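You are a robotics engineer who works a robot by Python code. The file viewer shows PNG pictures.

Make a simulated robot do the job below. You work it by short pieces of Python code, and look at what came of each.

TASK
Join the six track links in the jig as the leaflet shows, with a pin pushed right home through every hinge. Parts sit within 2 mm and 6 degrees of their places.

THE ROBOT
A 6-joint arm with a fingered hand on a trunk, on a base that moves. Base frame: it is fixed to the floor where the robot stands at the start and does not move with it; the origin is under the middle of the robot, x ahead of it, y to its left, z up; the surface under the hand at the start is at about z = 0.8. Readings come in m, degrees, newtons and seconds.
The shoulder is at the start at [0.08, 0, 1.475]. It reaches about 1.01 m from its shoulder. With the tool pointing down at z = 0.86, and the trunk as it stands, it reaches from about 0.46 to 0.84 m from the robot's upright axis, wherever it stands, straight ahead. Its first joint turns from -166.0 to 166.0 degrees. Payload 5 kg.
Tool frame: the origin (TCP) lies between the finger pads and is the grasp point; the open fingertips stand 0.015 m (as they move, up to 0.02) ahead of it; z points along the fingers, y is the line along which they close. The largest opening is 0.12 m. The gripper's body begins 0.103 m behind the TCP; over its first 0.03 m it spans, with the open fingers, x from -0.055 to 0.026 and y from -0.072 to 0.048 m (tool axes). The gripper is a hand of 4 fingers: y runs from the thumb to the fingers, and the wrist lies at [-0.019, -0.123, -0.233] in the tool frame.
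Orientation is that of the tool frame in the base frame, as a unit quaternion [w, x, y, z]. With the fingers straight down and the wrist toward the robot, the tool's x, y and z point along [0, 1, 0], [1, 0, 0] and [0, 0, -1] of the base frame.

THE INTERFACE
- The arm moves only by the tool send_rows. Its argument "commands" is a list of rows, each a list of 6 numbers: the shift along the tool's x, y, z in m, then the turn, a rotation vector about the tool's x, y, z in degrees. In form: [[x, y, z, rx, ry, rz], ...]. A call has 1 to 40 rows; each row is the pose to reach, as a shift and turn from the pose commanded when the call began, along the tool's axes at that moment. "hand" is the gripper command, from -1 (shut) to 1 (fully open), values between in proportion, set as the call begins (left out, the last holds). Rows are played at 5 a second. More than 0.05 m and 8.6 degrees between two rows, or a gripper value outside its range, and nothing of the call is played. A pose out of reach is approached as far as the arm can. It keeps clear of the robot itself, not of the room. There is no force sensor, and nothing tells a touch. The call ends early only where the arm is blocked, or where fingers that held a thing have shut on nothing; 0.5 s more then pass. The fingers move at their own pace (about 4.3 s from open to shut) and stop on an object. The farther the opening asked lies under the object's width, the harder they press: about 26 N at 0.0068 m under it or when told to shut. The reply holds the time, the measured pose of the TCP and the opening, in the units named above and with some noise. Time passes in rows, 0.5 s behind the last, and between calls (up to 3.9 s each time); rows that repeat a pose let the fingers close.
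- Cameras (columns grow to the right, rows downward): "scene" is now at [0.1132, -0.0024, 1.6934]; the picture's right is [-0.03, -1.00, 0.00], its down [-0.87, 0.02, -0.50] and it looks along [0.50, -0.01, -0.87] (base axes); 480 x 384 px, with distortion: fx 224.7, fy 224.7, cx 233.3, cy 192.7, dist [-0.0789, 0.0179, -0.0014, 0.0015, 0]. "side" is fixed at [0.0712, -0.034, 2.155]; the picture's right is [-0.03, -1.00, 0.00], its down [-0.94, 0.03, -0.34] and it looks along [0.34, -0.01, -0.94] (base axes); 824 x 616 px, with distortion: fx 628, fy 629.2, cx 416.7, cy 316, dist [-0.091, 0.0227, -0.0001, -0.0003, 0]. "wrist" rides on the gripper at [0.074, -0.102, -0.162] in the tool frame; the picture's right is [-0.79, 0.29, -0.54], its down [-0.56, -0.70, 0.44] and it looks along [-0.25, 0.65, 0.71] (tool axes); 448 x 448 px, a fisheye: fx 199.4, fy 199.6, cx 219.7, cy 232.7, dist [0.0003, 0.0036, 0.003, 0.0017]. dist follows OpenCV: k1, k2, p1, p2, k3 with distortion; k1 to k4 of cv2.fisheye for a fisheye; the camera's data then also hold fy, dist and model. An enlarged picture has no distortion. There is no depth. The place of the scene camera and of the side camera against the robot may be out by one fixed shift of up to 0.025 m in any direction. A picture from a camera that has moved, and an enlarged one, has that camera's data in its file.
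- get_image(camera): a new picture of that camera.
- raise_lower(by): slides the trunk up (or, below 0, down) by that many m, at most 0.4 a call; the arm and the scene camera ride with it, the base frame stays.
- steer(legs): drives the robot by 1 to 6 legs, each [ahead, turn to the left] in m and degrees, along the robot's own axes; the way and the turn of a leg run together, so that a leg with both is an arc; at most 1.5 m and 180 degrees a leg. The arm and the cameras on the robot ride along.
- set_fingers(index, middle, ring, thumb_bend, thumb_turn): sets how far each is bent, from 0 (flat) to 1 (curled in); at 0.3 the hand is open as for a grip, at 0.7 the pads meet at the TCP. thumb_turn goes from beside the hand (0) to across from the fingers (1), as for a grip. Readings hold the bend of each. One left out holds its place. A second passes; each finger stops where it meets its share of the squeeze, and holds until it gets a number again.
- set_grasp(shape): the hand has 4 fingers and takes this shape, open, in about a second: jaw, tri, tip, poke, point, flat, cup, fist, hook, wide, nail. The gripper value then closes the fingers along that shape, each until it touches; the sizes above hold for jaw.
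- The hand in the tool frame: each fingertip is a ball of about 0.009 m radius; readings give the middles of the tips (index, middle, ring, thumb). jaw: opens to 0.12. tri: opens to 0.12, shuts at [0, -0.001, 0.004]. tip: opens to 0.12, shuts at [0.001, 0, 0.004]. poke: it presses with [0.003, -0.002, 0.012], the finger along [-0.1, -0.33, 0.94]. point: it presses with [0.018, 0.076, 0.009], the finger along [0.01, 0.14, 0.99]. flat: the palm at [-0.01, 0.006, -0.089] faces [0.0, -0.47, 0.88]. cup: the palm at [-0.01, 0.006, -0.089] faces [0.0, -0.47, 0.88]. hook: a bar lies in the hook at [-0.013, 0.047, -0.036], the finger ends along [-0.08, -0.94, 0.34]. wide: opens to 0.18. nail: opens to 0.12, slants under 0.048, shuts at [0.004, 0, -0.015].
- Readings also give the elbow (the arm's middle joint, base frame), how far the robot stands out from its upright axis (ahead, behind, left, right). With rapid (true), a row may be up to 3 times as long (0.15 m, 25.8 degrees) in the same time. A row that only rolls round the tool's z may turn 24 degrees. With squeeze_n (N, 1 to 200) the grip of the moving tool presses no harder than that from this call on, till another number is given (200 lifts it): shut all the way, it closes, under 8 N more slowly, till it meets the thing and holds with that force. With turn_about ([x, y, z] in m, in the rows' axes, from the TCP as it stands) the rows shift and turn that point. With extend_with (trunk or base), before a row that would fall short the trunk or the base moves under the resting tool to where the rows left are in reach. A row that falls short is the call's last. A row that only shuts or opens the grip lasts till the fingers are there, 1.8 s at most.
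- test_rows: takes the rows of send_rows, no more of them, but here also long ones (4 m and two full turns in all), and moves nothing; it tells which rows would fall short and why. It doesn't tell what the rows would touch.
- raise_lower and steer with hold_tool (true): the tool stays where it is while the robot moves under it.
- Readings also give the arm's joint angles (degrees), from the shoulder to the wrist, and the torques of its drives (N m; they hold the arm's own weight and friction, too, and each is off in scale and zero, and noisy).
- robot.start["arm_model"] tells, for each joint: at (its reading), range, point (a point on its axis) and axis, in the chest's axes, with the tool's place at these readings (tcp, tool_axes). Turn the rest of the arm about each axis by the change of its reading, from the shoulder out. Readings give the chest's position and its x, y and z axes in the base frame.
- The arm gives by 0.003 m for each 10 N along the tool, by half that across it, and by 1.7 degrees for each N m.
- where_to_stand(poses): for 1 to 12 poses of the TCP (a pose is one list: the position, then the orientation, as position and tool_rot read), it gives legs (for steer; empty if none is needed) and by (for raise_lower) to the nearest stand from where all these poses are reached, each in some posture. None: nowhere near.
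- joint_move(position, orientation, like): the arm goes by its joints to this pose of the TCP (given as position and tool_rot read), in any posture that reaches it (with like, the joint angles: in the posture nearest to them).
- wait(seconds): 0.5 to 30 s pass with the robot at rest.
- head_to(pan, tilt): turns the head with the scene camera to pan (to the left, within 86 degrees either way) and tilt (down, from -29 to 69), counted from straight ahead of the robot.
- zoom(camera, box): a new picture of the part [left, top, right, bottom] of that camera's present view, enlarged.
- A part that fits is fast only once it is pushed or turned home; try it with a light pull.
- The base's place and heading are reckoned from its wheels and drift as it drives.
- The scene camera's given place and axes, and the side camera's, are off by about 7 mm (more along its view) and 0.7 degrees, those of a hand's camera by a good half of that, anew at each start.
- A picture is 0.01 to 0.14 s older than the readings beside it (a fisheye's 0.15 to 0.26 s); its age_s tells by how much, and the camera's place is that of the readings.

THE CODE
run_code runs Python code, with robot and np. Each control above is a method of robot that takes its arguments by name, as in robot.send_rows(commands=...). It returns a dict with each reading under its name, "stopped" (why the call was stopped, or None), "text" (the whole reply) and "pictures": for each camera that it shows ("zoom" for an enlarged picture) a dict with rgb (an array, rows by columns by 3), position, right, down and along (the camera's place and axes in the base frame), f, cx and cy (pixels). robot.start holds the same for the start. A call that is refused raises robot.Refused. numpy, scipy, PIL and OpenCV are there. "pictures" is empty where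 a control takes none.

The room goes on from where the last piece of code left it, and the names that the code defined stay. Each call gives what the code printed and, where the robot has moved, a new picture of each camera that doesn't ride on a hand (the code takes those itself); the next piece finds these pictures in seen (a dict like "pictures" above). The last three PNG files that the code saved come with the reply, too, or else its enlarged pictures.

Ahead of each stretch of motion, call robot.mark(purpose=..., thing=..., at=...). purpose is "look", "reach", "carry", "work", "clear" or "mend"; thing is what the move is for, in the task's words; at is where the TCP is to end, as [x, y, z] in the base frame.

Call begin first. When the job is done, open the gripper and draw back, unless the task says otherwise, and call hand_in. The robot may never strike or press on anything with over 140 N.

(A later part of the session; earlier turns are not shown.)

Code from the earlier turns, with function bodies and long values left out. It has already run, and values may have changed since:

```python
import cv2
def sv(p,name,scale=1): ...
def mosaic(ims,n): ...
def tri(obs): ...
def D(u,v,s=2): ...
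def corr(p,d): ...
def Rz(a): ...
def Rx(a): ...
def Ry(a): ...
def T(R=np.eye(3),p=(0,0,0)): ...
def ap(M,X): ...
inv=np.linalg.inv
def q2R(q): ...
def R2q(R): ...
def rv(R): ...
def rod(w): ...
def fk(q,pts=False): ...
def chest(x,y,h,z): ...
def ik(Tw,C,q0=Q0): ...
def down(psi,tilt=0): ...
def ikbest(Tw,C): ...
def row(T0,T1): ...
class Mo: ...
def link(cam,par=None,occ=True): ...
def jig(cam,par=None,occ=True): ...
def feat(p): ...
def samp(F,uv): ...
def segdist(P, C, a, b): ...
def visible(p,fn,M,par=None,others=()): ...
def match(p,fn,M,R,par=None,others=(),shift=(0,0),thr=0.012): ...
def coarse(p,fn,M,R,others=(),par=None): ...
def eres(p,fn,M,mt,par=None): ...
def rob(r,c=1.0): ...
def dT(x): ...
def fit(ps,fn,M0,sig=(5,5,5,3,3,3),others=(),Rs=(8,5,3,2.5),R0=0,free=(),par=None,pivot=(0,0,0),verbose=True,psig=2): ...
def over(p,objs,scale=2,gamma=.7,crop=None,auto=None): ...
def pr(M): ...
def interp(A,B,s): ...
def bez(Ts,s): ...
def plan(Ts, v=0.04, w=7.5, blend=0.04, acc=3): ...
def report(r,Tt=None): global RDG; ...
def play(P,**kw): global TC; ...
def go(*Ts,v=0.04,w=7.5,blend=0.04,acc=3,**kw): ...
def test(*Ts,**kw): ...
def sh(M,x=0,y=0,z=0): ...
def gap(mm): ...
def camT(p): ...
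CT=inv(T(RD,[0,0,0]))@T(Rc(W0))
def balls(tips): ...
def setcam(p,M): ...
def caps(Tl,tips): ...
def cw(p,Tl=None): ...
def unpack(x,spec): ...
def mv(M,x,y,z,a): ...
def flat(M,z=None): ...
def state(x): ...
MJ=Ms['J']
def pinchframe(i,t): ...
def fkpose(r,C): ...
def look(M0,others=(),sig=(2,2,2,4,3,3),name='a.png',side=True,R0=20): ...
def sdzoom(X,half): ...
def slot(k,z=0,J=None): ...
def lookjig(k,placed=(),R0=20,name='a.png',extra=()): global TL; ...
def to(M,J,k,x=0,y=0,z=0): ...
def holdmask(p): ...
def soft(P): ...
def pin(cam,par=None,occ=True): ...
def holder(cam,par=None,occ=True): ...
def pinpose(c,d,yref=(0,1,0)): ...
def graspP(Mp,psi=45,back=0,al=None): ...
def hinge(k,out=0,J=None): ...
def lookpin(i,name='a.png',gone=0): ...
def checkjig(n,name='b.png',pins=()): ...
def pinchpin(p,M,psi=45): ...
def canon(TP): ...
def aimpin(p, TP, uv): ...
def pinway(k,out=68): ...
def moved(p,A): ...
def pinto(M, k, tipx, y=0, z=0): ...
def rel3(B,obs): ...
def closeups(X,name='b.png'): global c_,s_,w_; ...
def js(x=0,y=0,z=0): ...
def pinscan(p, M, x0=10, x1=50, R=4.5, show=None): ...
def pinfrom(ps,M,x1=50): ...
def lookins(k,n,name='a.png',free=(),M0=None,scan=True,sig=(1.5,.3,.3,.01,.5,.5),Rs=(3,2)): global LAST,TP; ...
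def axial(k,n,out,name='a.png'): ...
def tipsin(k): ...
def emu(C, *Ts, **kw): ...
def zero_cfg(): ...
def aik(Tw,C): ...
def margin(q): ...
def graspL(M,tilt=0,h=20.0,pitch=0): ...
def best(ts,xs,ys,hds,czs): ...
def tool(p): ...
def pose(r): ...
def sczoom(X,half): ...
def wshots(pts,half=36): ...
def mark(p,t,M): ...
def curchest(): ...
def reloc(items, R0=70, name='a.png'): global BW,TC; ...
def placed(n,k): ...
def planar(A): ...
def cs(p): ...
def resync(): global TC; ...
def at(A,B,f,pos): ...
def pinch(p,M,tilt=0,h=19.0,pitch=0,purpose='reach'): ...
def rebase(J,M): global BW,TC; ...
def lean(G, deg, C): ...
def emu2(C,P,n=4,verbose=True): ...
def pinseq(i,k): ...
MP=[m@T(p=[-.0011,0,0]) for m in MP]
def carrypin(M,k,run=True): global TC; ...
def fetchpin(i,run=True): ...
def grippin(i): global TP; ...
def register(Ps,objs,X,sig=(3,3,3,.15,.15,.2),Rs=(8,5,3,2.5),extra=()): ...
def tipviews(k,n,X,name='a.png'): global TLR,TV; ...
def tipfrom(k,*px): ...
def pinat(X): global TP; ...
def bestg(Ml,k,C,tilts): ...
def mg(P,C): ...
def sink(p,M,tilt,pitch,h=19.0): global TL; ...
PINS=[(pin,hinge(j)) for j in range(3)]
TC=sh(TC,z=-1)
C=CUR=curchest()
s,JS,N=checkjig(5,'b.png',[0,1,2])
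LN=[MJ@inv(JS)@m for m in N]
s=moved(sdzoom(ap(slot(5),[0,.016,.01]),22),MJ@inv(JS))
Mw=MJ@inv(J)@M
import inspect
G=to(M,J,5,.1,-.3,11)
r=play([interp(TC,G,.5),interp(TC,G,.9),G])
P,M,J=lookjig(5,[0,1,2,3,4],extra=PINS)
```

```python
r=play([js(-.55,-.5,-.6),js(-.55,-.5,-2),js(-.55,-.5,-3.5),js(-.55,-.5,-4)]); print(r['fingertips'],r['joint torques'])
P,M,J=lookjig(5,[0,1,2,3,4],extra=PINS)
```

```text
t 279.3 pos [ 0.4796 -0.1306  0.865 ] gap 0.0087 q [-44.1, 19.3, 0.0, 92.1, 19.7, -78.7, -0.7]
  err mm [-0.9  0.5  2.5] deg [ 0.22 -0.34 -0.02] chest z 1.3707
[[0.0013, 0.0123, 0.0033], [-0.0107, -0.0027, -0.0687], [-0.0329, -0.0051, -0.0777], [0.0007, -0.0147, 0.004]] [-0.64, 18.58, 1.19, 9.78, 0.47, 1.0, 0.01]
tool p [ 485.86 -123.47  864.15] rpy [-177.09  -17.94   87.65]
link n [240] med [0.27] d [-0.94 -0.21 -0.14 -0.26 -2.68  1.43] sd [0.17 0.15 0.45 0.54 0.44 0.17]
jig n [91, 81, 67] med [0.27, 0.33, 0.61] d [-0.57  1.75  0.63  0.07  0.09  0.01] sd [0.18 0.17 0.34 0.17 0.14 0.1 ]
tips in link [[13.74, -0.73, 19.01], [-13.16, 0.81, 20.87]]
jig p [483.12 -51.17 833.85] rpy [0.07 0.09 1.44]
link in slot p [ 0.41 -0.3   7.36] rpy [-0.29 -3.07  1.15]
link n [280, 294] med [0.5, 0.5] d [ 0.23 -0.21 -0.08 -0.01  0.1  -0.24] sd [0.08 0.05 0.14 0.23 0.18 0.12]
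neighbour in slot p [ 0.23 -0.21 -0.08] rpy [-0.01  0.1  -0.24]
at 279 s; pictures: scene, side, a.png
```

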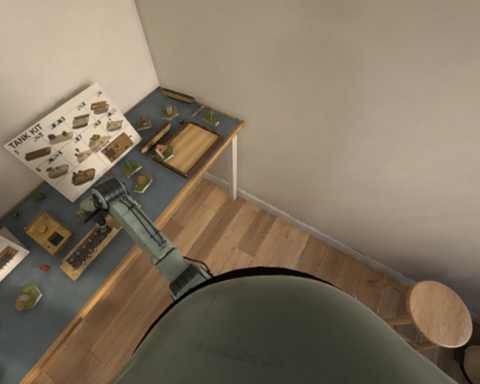

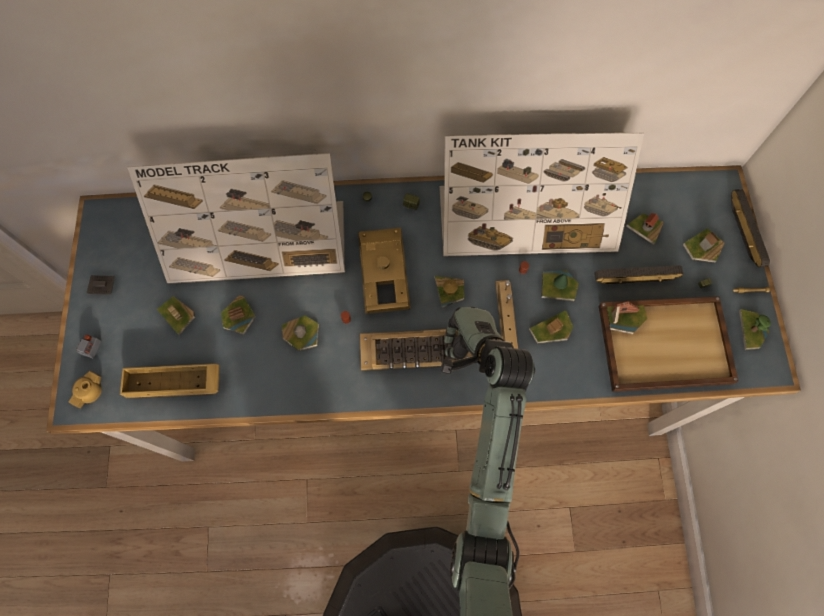

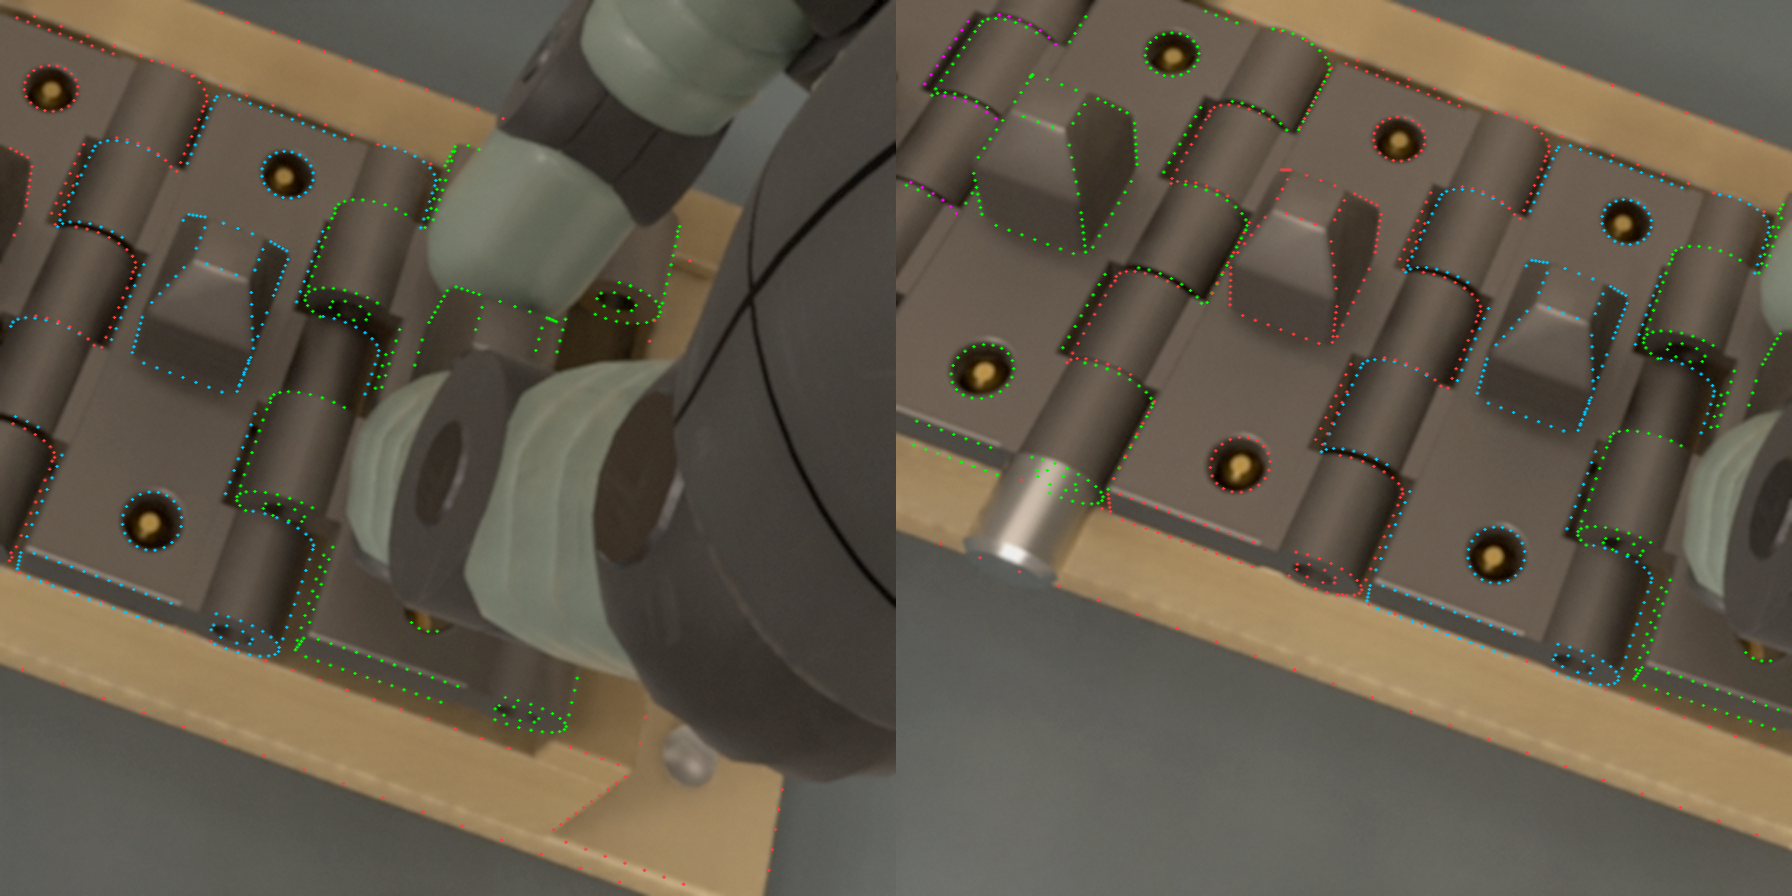

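```python
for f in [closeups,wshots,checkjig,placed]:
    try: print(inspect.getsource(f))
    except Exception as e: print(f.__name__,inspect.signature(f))
print(type(link), getattr(link,'__dict__',None) and list(link.__dict__.keys()))
V,F=wshots([ap(M,[.026,.008,.003]),ap(M,[.022,-.016,.002]),ap(M,[-.024,-.014,.002]),ap(M,[-.008,.015,.002])],[18,18,18,18])
Q=[cw(v) for v in V]
print(Q[0].keys())
sv(mosaic([cv2.resize(np.clip(v['rgb']*1.5,0,255).astype(np.uint8),None,fx=2,fy=2,interpolation=cv2.INTER_CUBIC) for v in Q],2),'a.png')
```

```text
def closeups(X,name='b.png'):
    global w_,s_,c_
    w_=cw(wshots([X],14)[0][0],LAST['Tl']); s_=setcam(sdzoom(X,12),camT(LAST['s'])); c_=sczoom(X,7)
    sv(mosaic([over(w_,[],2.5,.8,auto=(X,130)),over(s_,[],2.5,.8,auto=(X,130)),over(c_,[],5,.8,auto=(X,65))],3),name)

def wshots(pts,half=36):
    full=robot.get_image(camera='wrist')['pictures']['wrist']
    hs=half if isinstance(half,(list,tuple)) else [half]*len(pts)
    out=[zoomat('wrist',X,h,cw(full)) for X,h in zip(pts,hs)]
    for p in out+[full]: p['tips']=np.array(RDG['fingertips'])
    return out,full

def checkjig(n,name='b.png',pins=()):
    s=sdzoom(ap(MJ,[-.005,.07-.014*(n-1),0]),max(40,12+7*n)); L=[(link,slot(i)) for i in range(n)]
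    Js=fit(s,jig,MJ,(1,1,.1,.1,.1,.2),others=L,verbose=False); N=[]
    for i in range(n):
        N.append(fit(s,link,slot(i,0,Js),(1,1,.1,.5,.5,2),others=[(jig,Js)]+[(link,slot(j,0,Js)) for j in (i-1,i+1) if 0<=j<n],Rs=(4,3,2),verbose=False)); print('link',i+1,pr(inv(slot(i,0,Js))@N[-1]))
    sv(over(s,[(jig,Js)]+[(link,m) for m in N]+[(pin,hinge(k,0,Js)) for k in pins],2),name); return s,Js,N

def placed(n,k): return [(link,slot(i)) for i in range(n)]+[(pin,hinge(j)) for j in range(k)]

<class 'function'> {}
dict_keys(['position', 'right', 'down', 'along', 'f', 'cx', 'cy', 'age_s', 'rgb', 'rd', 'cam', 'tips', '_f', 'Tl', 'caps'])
at 279 s; pictures: a.png
```

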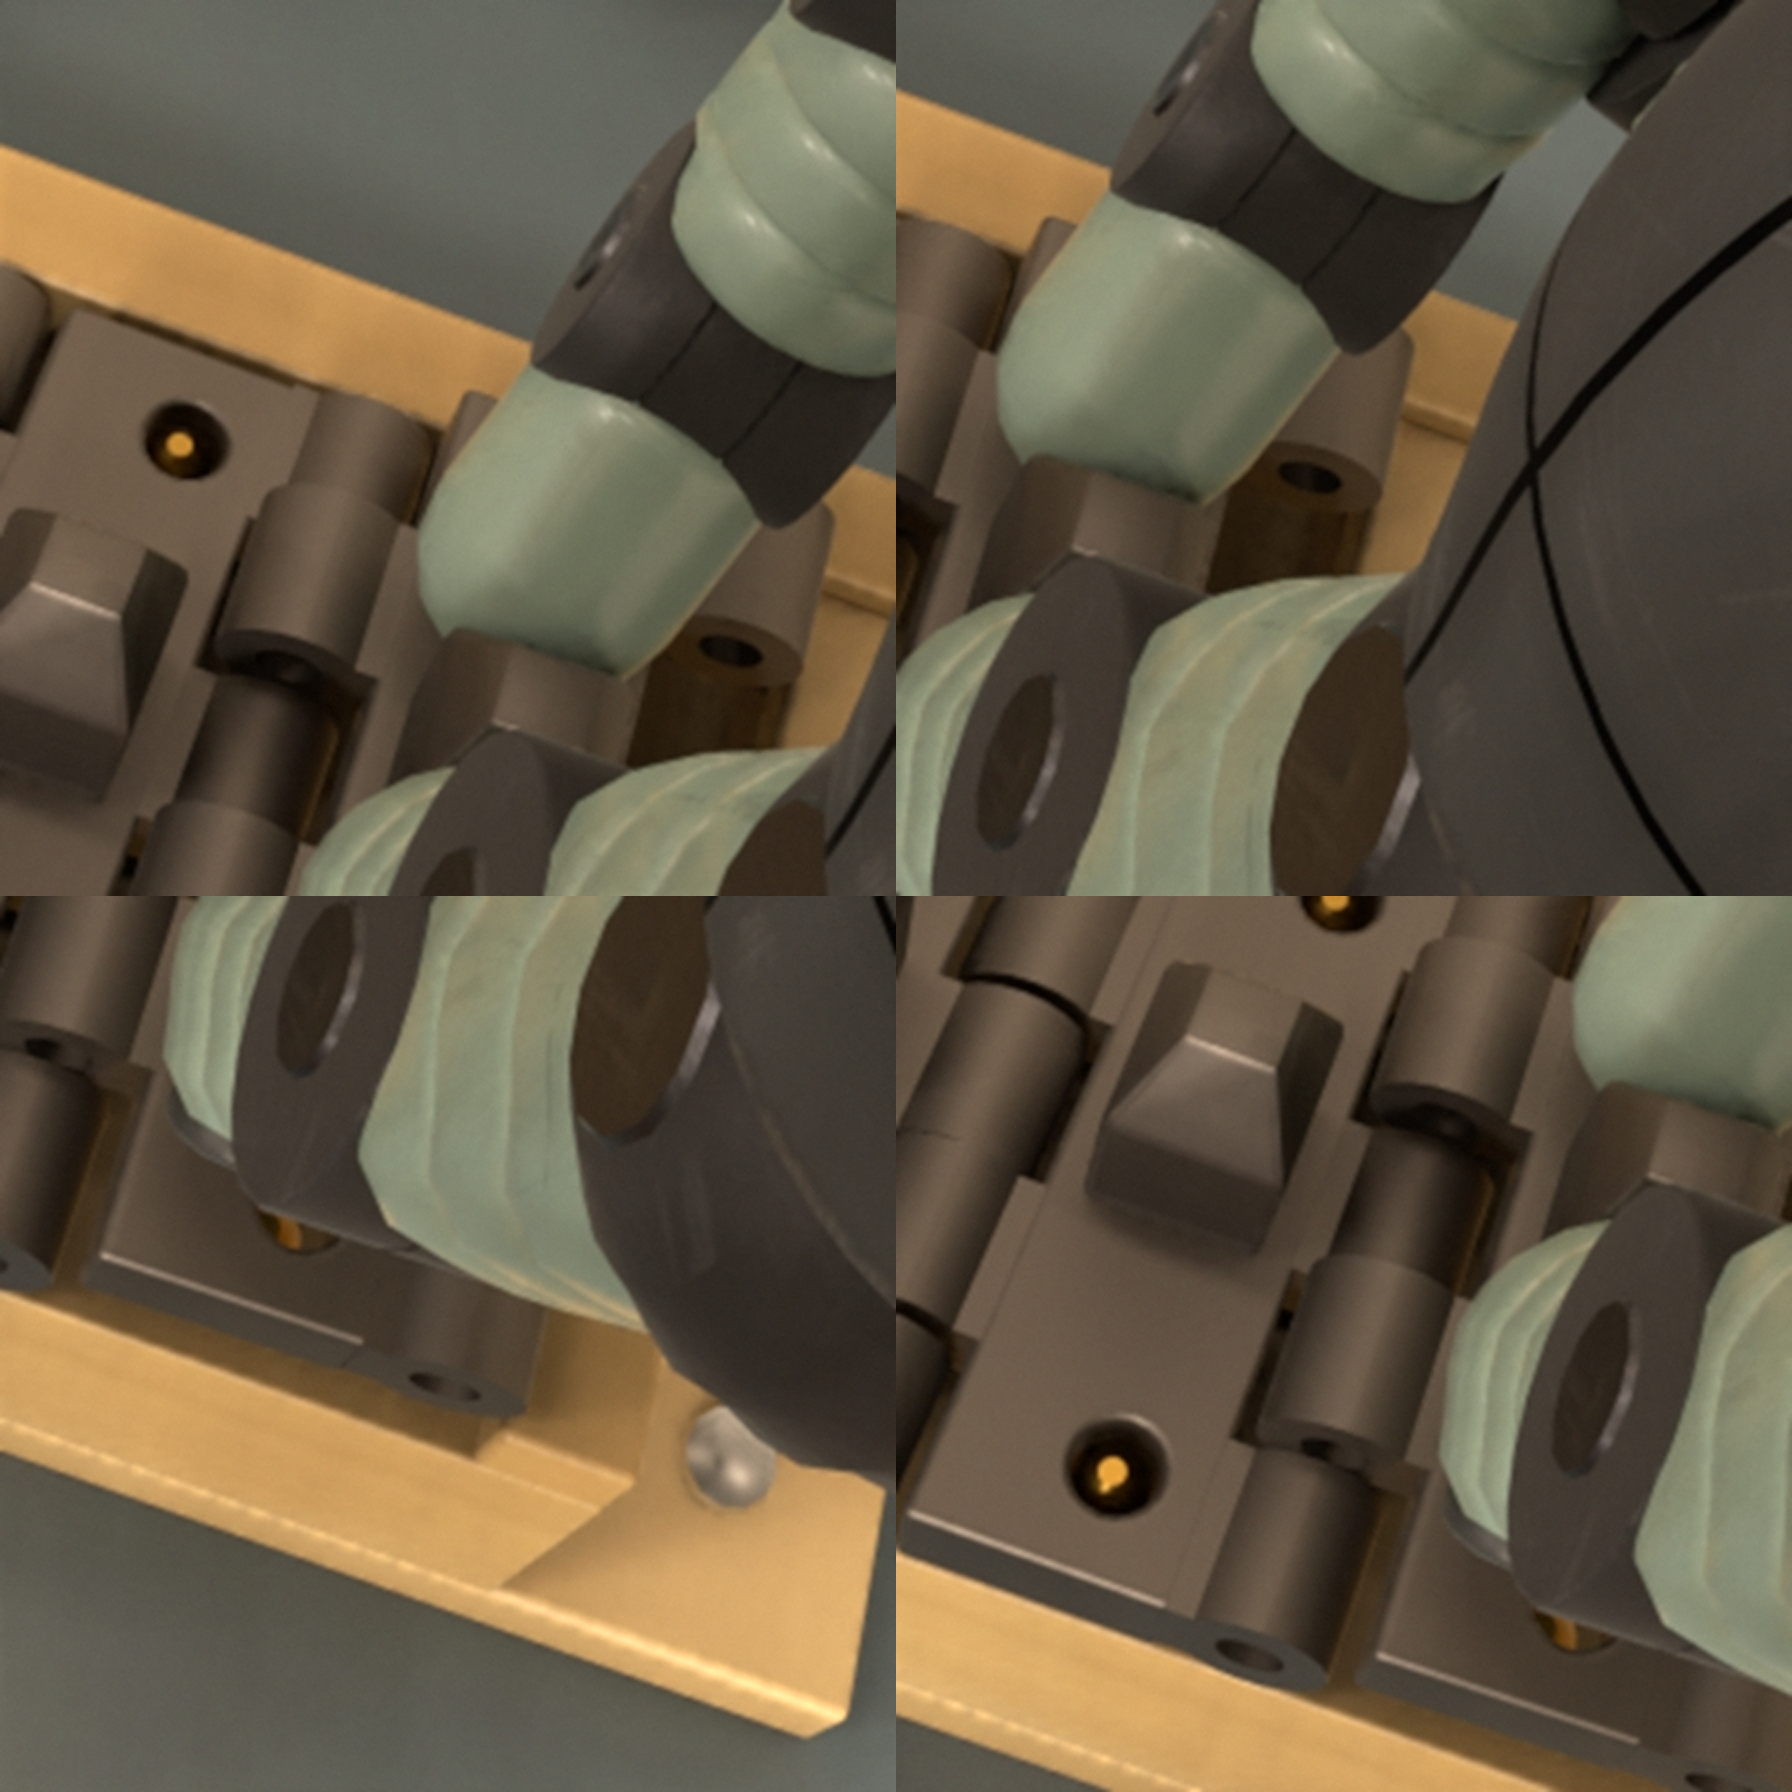

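```python
r=play([js(-.4,0,.9),js(-.9,0,.8),js(-.9,0,-.4),js(-.9,0,-1)]); print(r['fingertips'],r['joint torques'])
P,M,J=lookjig(5,[0,1,2,3,4],extra=PINS)
```

```text
t 280.3 pos [ 0.4809 -0.1305  0.8626] gap 0.0069 q [-44.2, 19.1, 0.0, 92.1, 19.7, -78.7, -0.6]
  err mm [1.3 0.6 1.1] deg [ 0.29 -0.08 -0.14] chest z 1.3707
[[0.002, 0.0117, 0.0057], [-0.0112, -0.0028, -0.0693], [-0.033, -0.0053, -0.077], [0.0004, -0.0138, 0.0024]] [-0.53, 19.42, 1.13, 10.39, 0.59, 0.76, -0.01]
tool p [ 485.05 -123.49  861.41] rpy [-176.83  -18.07   87.65]
link n [199] med [0.31] d [ 0.65 -0.06  0.01  1.2   2.01  0.14] sd [0.16 0.15 0.54 0.54 0.52 0.17]
jig n [92, 79, 66] med [0.43, 0.27, 0.48] d [-0.76  1.92 -0.38  0.1   0.09  0.19] sd [0.2  0.17 0.35 0.18 0.14 0.11]
tips in link [[12.45, 0.72, 17.42], [-12.94, 0.11, 21.74]]
jig p [482.92 -51.   832.84] rpy [0.1  0.09 1.63]
link in slot p [-0.55 -0.07  5.69] rpy [ 1.04 -0.83  1.19]
link n [287, 296] med [0.5, 0.5] d [-0.24 -0.19 -0.15 -0.    0.26 -0.9 ] sd [0.08 0.05 0.14 0.23 0.18 0.12]
neighbour in slot p [-0.24 -0.19 -0.15] rpy [-0.    0.26 -0.9 ]
at 280 s; pictures: scene, side, a.png
```

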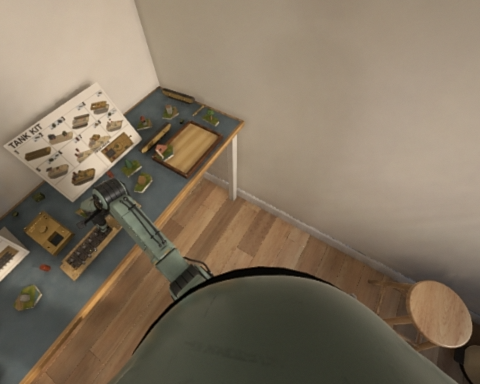

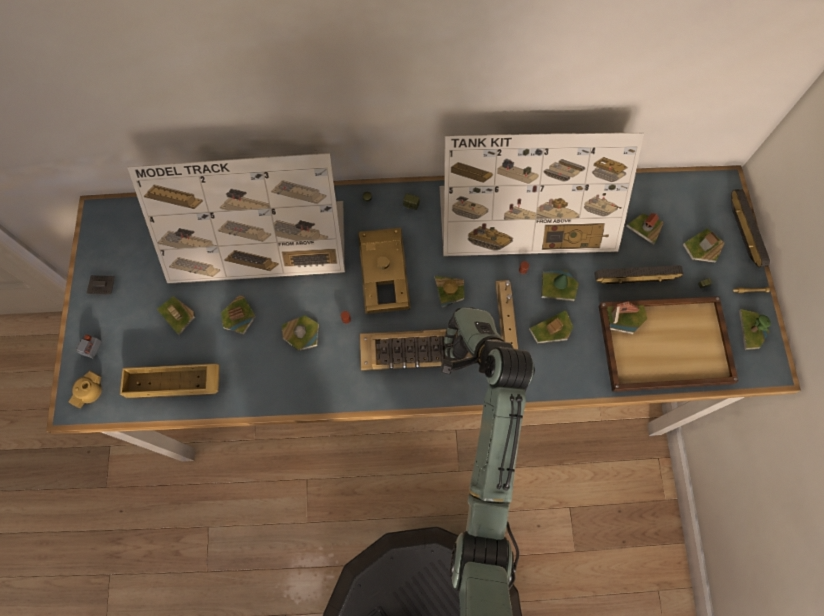

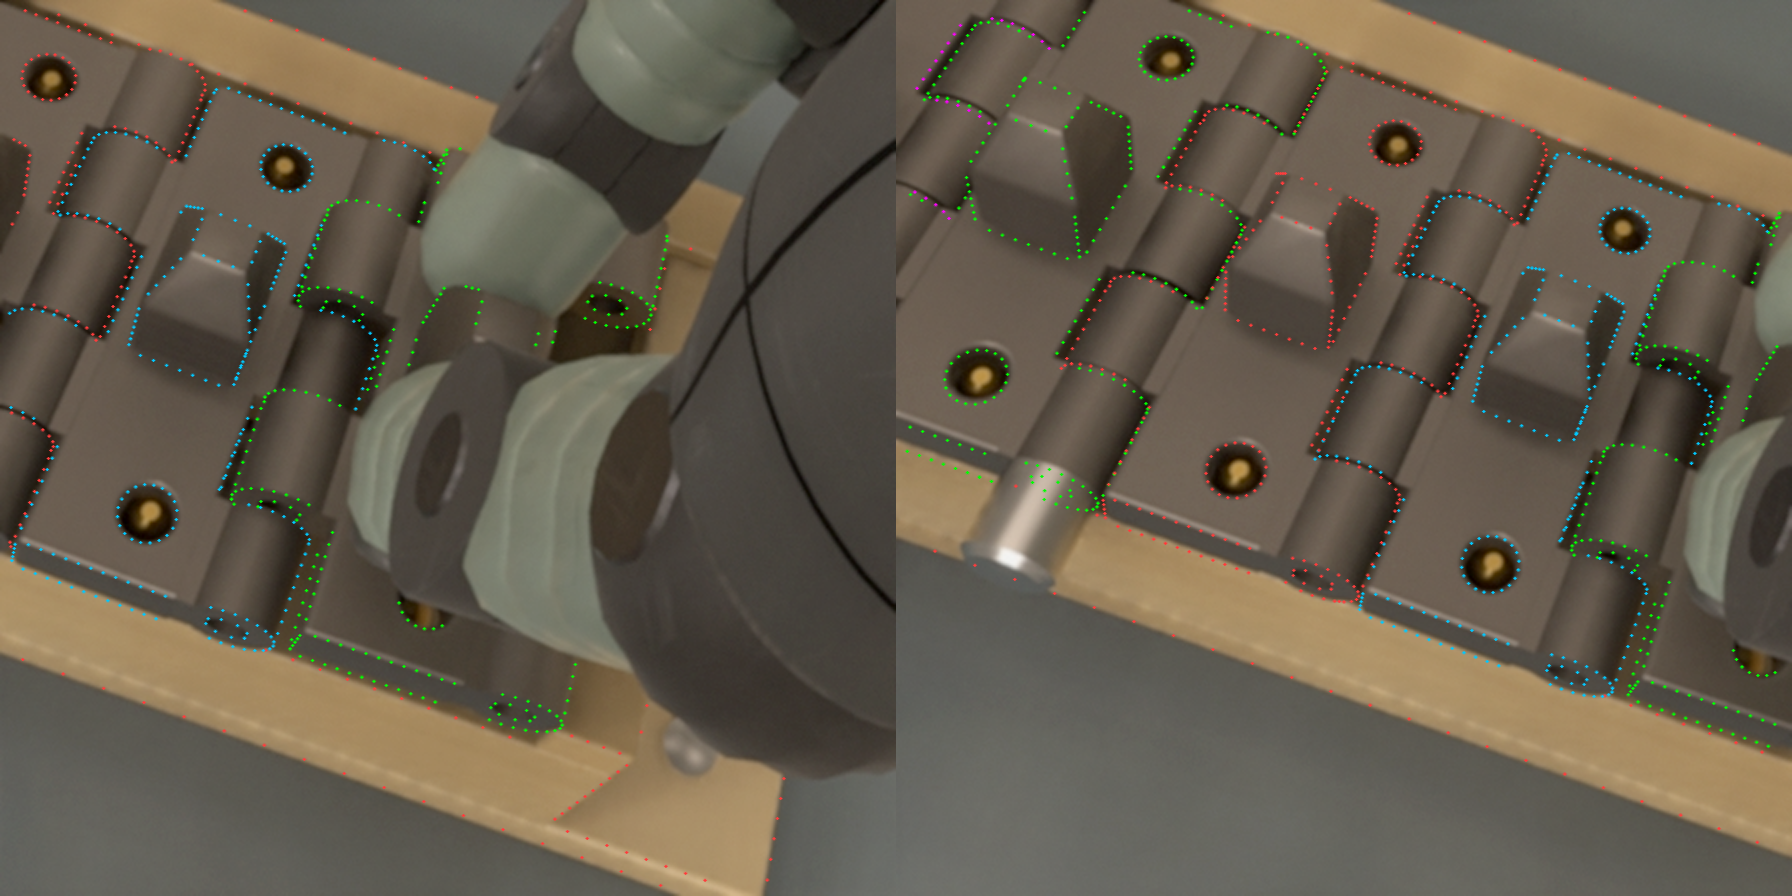

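```python
r=play([js(.4,0,-1.5),js(.6,0,-3.3),js(.6,0,-5),js(.6,0,-6.6),js(.6,0,-7.4)]); print(r['fingertips'],r['joint torques'])
P,M,J=lookjig(5,[0,1,2,3,4],extra=PINS)
```

```text
t 281.7 pos [ 0.4806 -0.132   0.8568] gap 0.0080 q [-44.1, 19.0, 0.0, 91.2, 19.9, -77.7, -1.1]
  err mm [ 0.4 -0.9  2.7] deg [ 0.3  -0.26 -0.01] chest z 1.3707
[[0.002, 0.0117, 0.0057], [-0.0113, -0.0033, -0.0694], [-0.033, -0.0053, -0.077], [-0.0006, -0.0139, 0.0032]] [0.13, 18.06, 0.64, 9.54, 0.37, 0.78, -0.05]
tool p [ 485.34 -124.94  856.88] rpy [-176.91  -17.94   87.78]
link n [191] med [0.42] d [ 0.26  0.18 -0.16 -0.61  0.53 -0.73] sd [0.19 0.15 0.57 0.53 0.49 0.17]
jig n [96, 85, 68] med [0.44, 0.5, 0.5] d [-1.58  0.53  1.18  0.01  0.07  0.27] sd [0.2  0.15 0.34 0.17 0.14 0.1 ]
tips in link [[12.2, 0.71, 17.69], [-13.42, -0.96, 20.71]]
jig p [482.14 -52.41 834.4 ] rpy [0.01 0.07 1.71]
link in slot p [ 0.54 -0.22 -0.66] rpy [ 0.39 -0.35  0.49]
link n [313, 319] med [0.46, 0.44] d [-0.27 -0.01 -0.1  -0.07  0.19 -0.54] sd [0.08 0.05 0.14 0.22 0.18 0.11]
neighbour in slot p [-0.27 -0.01 -0.1 ] rpy [-0.07  0.19 -0.54]
at 282 s; pictures: scene, side, a.png
```

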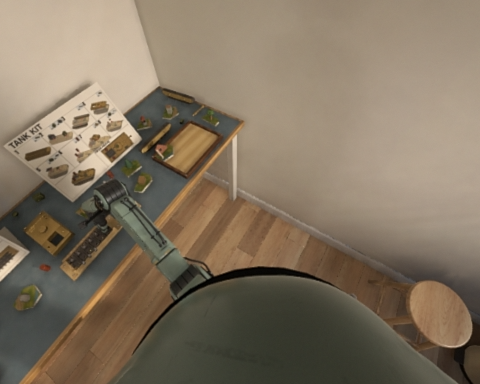

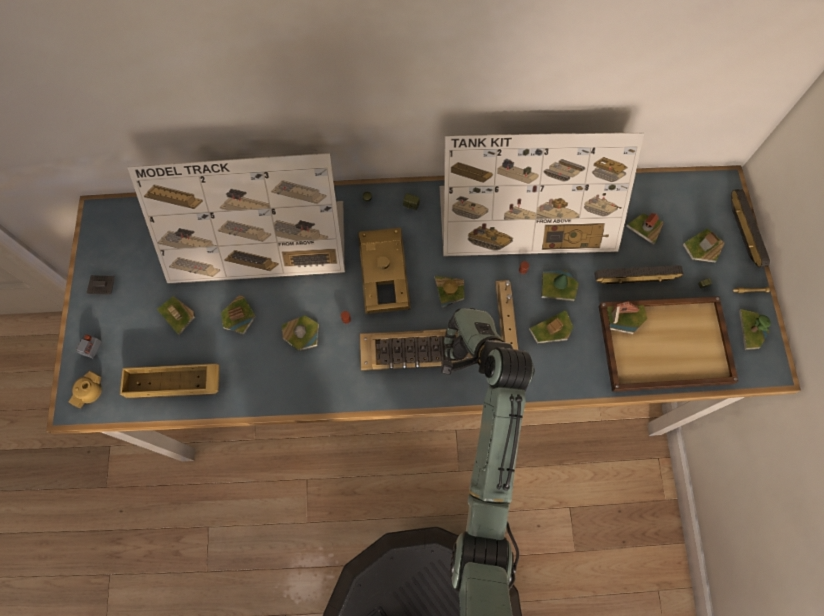

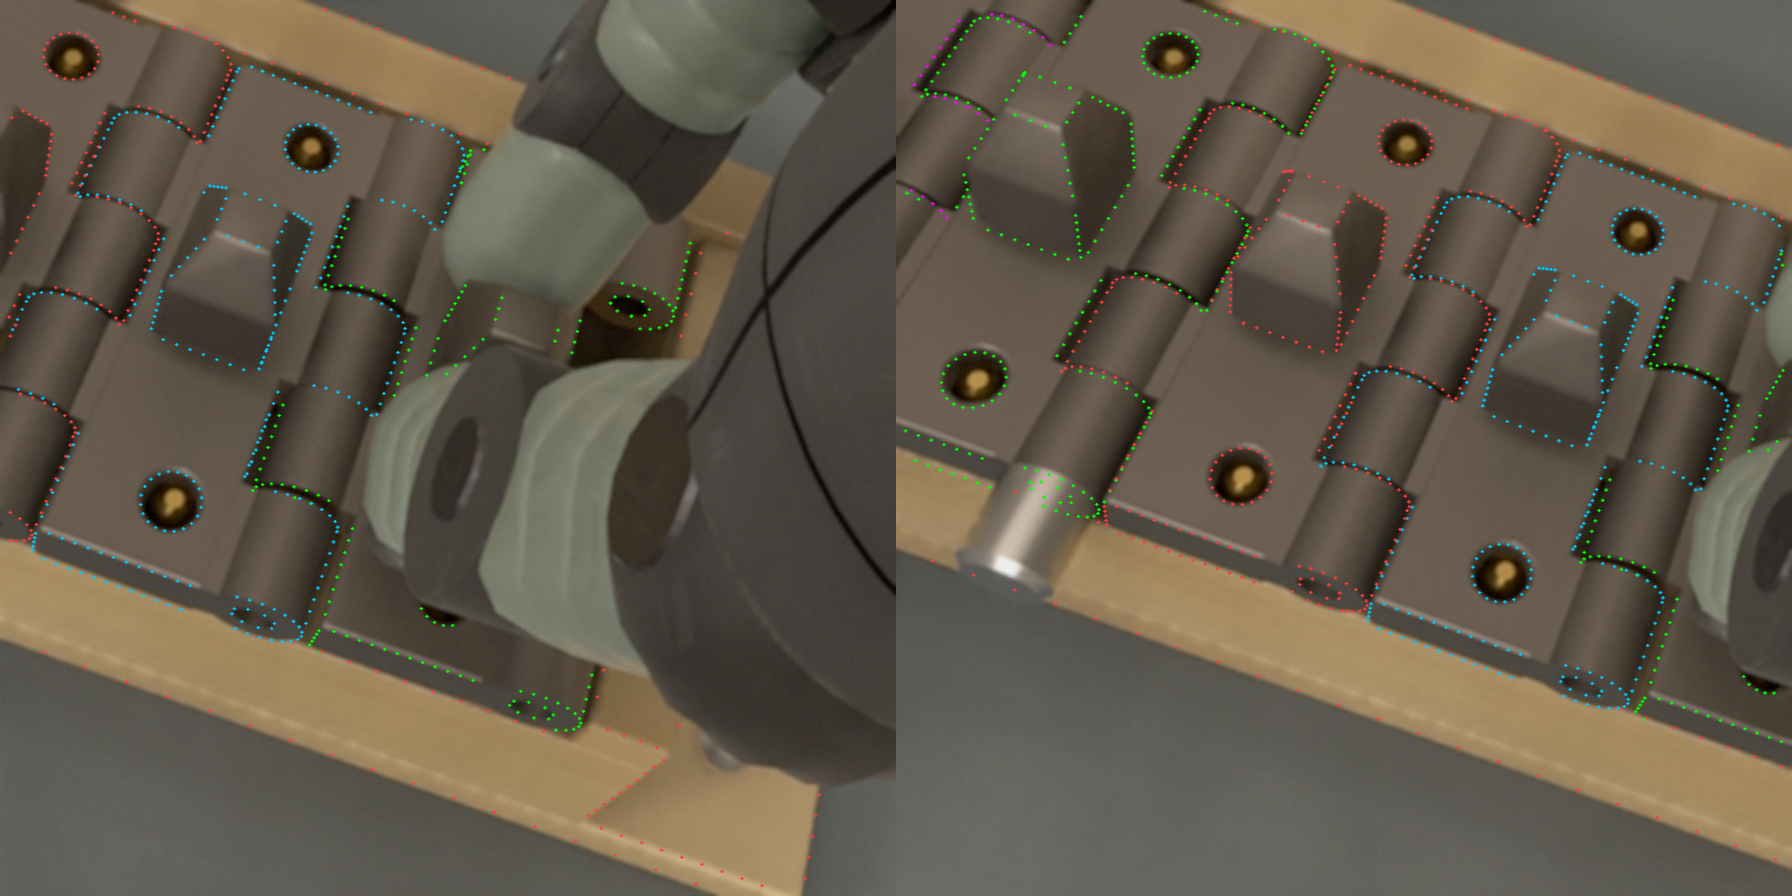

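```python
print([pr(m) for m in MP])
i=3
way=[sh(graspP(MP[i],back=35),z=35),graspP(MP[i],back=9)]
print(pr(TC)); print([pr(w) for w in way])
```

```text
(Ts, v=0.04, w=7.5, blend=0.04, acc=3)
['p [ 496.29 -263.21  865.59] rpy [155.36  88.64 155.32]', 'p [ 526.11 -261.56  865.6 ] rpy [-11.56  89.33 -11.56]', 'p [ 559.28 -262.44  864.85] rpy [113.13  88.08 113.12]', 'p [ 592.59 -260.86  865.1 ] rpy [159.11  86.81 159.08]', 'p [ 624.87 -259.98  864.44] rpy [164.42  87.1  164.4 ]']
p [ 485.16 -123.94  854.14] rpy [-176.73  -17.77   87.7 ]
['p [ 573.36 -240.53  927.53] rpy [173.98  46.79 129.81]', 'p [ 586.54 -254.28  874.84] rpy [173.98  46.79 129.81]']
at 282 s; pictures: none, as the robot has not moved
```

```python
T0=sh(TC,z=2)
L1=sh(T0,0,-3,50)
P0=[sh(T0,z=4),sh(T0,z=12),sh(T0,0,-1,24)]
m=interp(L1,way[0],.45); m[2,3]=.945
Pp=P0+soft(plan([P0[-1],L1,m,*way],blend=.05,acc=2))
print(len(Pp),[round(margin(aik(p,C))) for p in Pp])
for p in Pp: print((p[:3,3]*1000).round().astype(int).tolist(),'cam',(ap(p,CT[:3,3])*1000).round(0))
print(robot.test_rows(commands=[row(TC,p) for p in Pp])['text'].split('\n')[0])
```

```text
17 [22, 22, 23, 24, 25, 26, 26, 26, 26, 25, 25, 24, 23, 22, 22, 23, 23]
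[485, -124, 860] cam [ 393. -101. 1042.]
[485, -124, 868] cam [ 393. -101. 1050.]
[485, -125, 880] cam [ 393. -102. 1062.]
[486, -127, 899] cam [ 393. -103. 1081.]
[494, -139, 915] cam [ 391. -104. 1089.]
[503, -149, 923] cam [ 388. -105. 1088.]
[511, -160, 931] cam [ 385. -108. 1085.]
[519, -171, 939] cam [ 382. -113. 1080.]
[528, -182, 942] cam [ 380. -120. 1071.]
[536, -192, 941] cam [ 378. -129. 1056.]
[544, -203, 938] cam [ 377. -140. 1038.]
[553, -214, 935] cam [ 376. -153. 1021.]
[561, -225, 932] cam [ 377. -167. 1003.]
[570, -236, 925] cam [ 380. -185.  981.]
[582, -249, 893] cam [ 388. -202.  942.]
[586, -254, 878] cam [ 392. -206.  927.]
[587, -254, 875] cam [ 393. -207.  924.]
every row is in reach
at 282 s; pictures: scene, side
```

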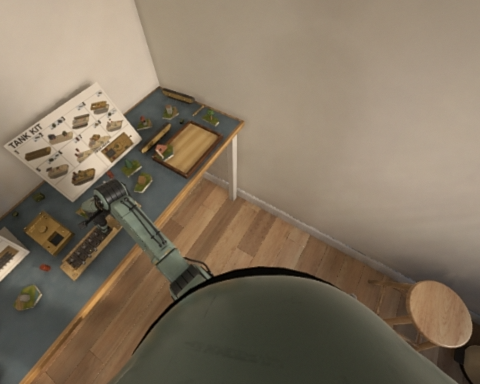

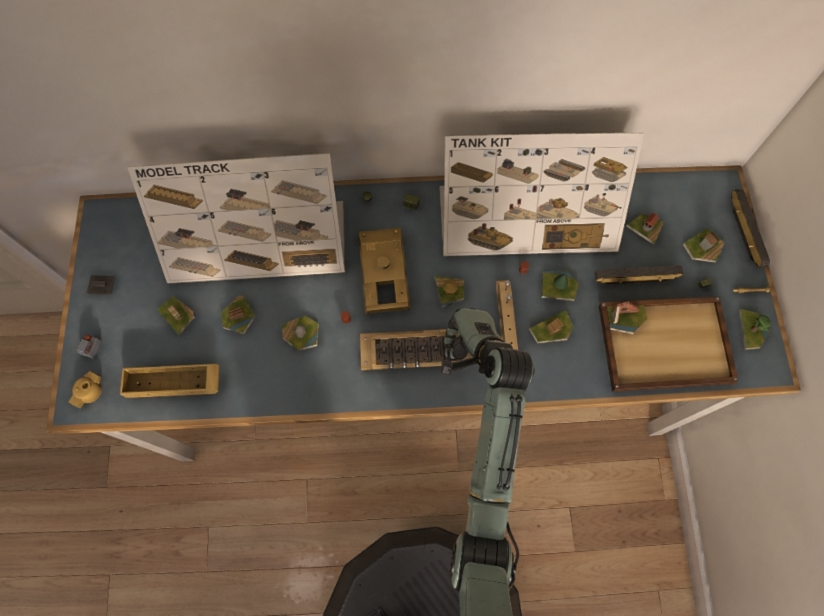

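```python
mark('clear','track link',P0[-1])
play([T0]); r=play([TC],hand=gap(25)); print(r['fingertips'])
ft=np.array(r['fingertips']); assert ft[0,1]-ft[3,1]>.036
mark('reach','pin',graspP(MP[3]))
r=play(Pp); print(r['fingertips'])
p,M,H=lookpin(3)
```

```text
t 282.4 pos [ 0.48   -0.1317  0.8557] gap 0.0094 q [-44.2, 19.0, 0.0, 91.4, 19.7, -77.9, -0.9]
  err mm [-0.2 -0.6 -0.4] deg [ 0.21 -0.16 -0.15] chest z 1.3706
t 283.9 pos [ 0.48   -0.1316  0.8559] gap 0.0269 q [-44.2, 19.0, 0.0, 91.4, 19.7, -77.9, -0.9]
  err mm [-0.2 -0.5 -0.2] deg [ 0.22 -0.18  0.01] chest z 1.3707
[[0.0015, 0.022, 0.0049], [-0.0121, -0.004, -0.0576], [-0.0328, -0.0083, -0.0663], [0.0001, -0.0221, 0.0031]]
t 287.8 pos [ 0.5796 -0.2627  0.8756] gap 0.0269 q [-41.6, 20.0, 0.0, 83.3, 17.8, -45.8, -77.3]
  err mm [-0.3 -0.   0.8] deg [0.22 0.29 0.06] chest z 1.3707
[[0.0015, 0.022, 0.0049], [-0.0123, -0.0036, -0.056], [-0.0327, -0.0091, -0.0661], [0.0001, -0.0221, 0.0031]]
tool p [ 586.87 -254.3   875.04] rpy [174.17  46.6  129.9 ]
holder n [161, 166] med [0.24, 0.31] d [ 0.97  1.24 -1.65 -0.15 -0.18  0.06] sd [0.17 0.09 0.14 0.11 0.07 0.05]
p [ 559.81 -259.7   831.86] rpy [-0.18 -0.19  1.5 ]
pin n [130] med [0.23] d [-0.21  0.07  0.01 -0.   -0.06 -0.17] sd [0.13 0.1  0.28 0.01 0.66 0.29]
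head in pinch frame [1.27 1.47 9.35] [0.7592 0.001  0.6508]
at 288 s; pictures: scene, side, a.png
```

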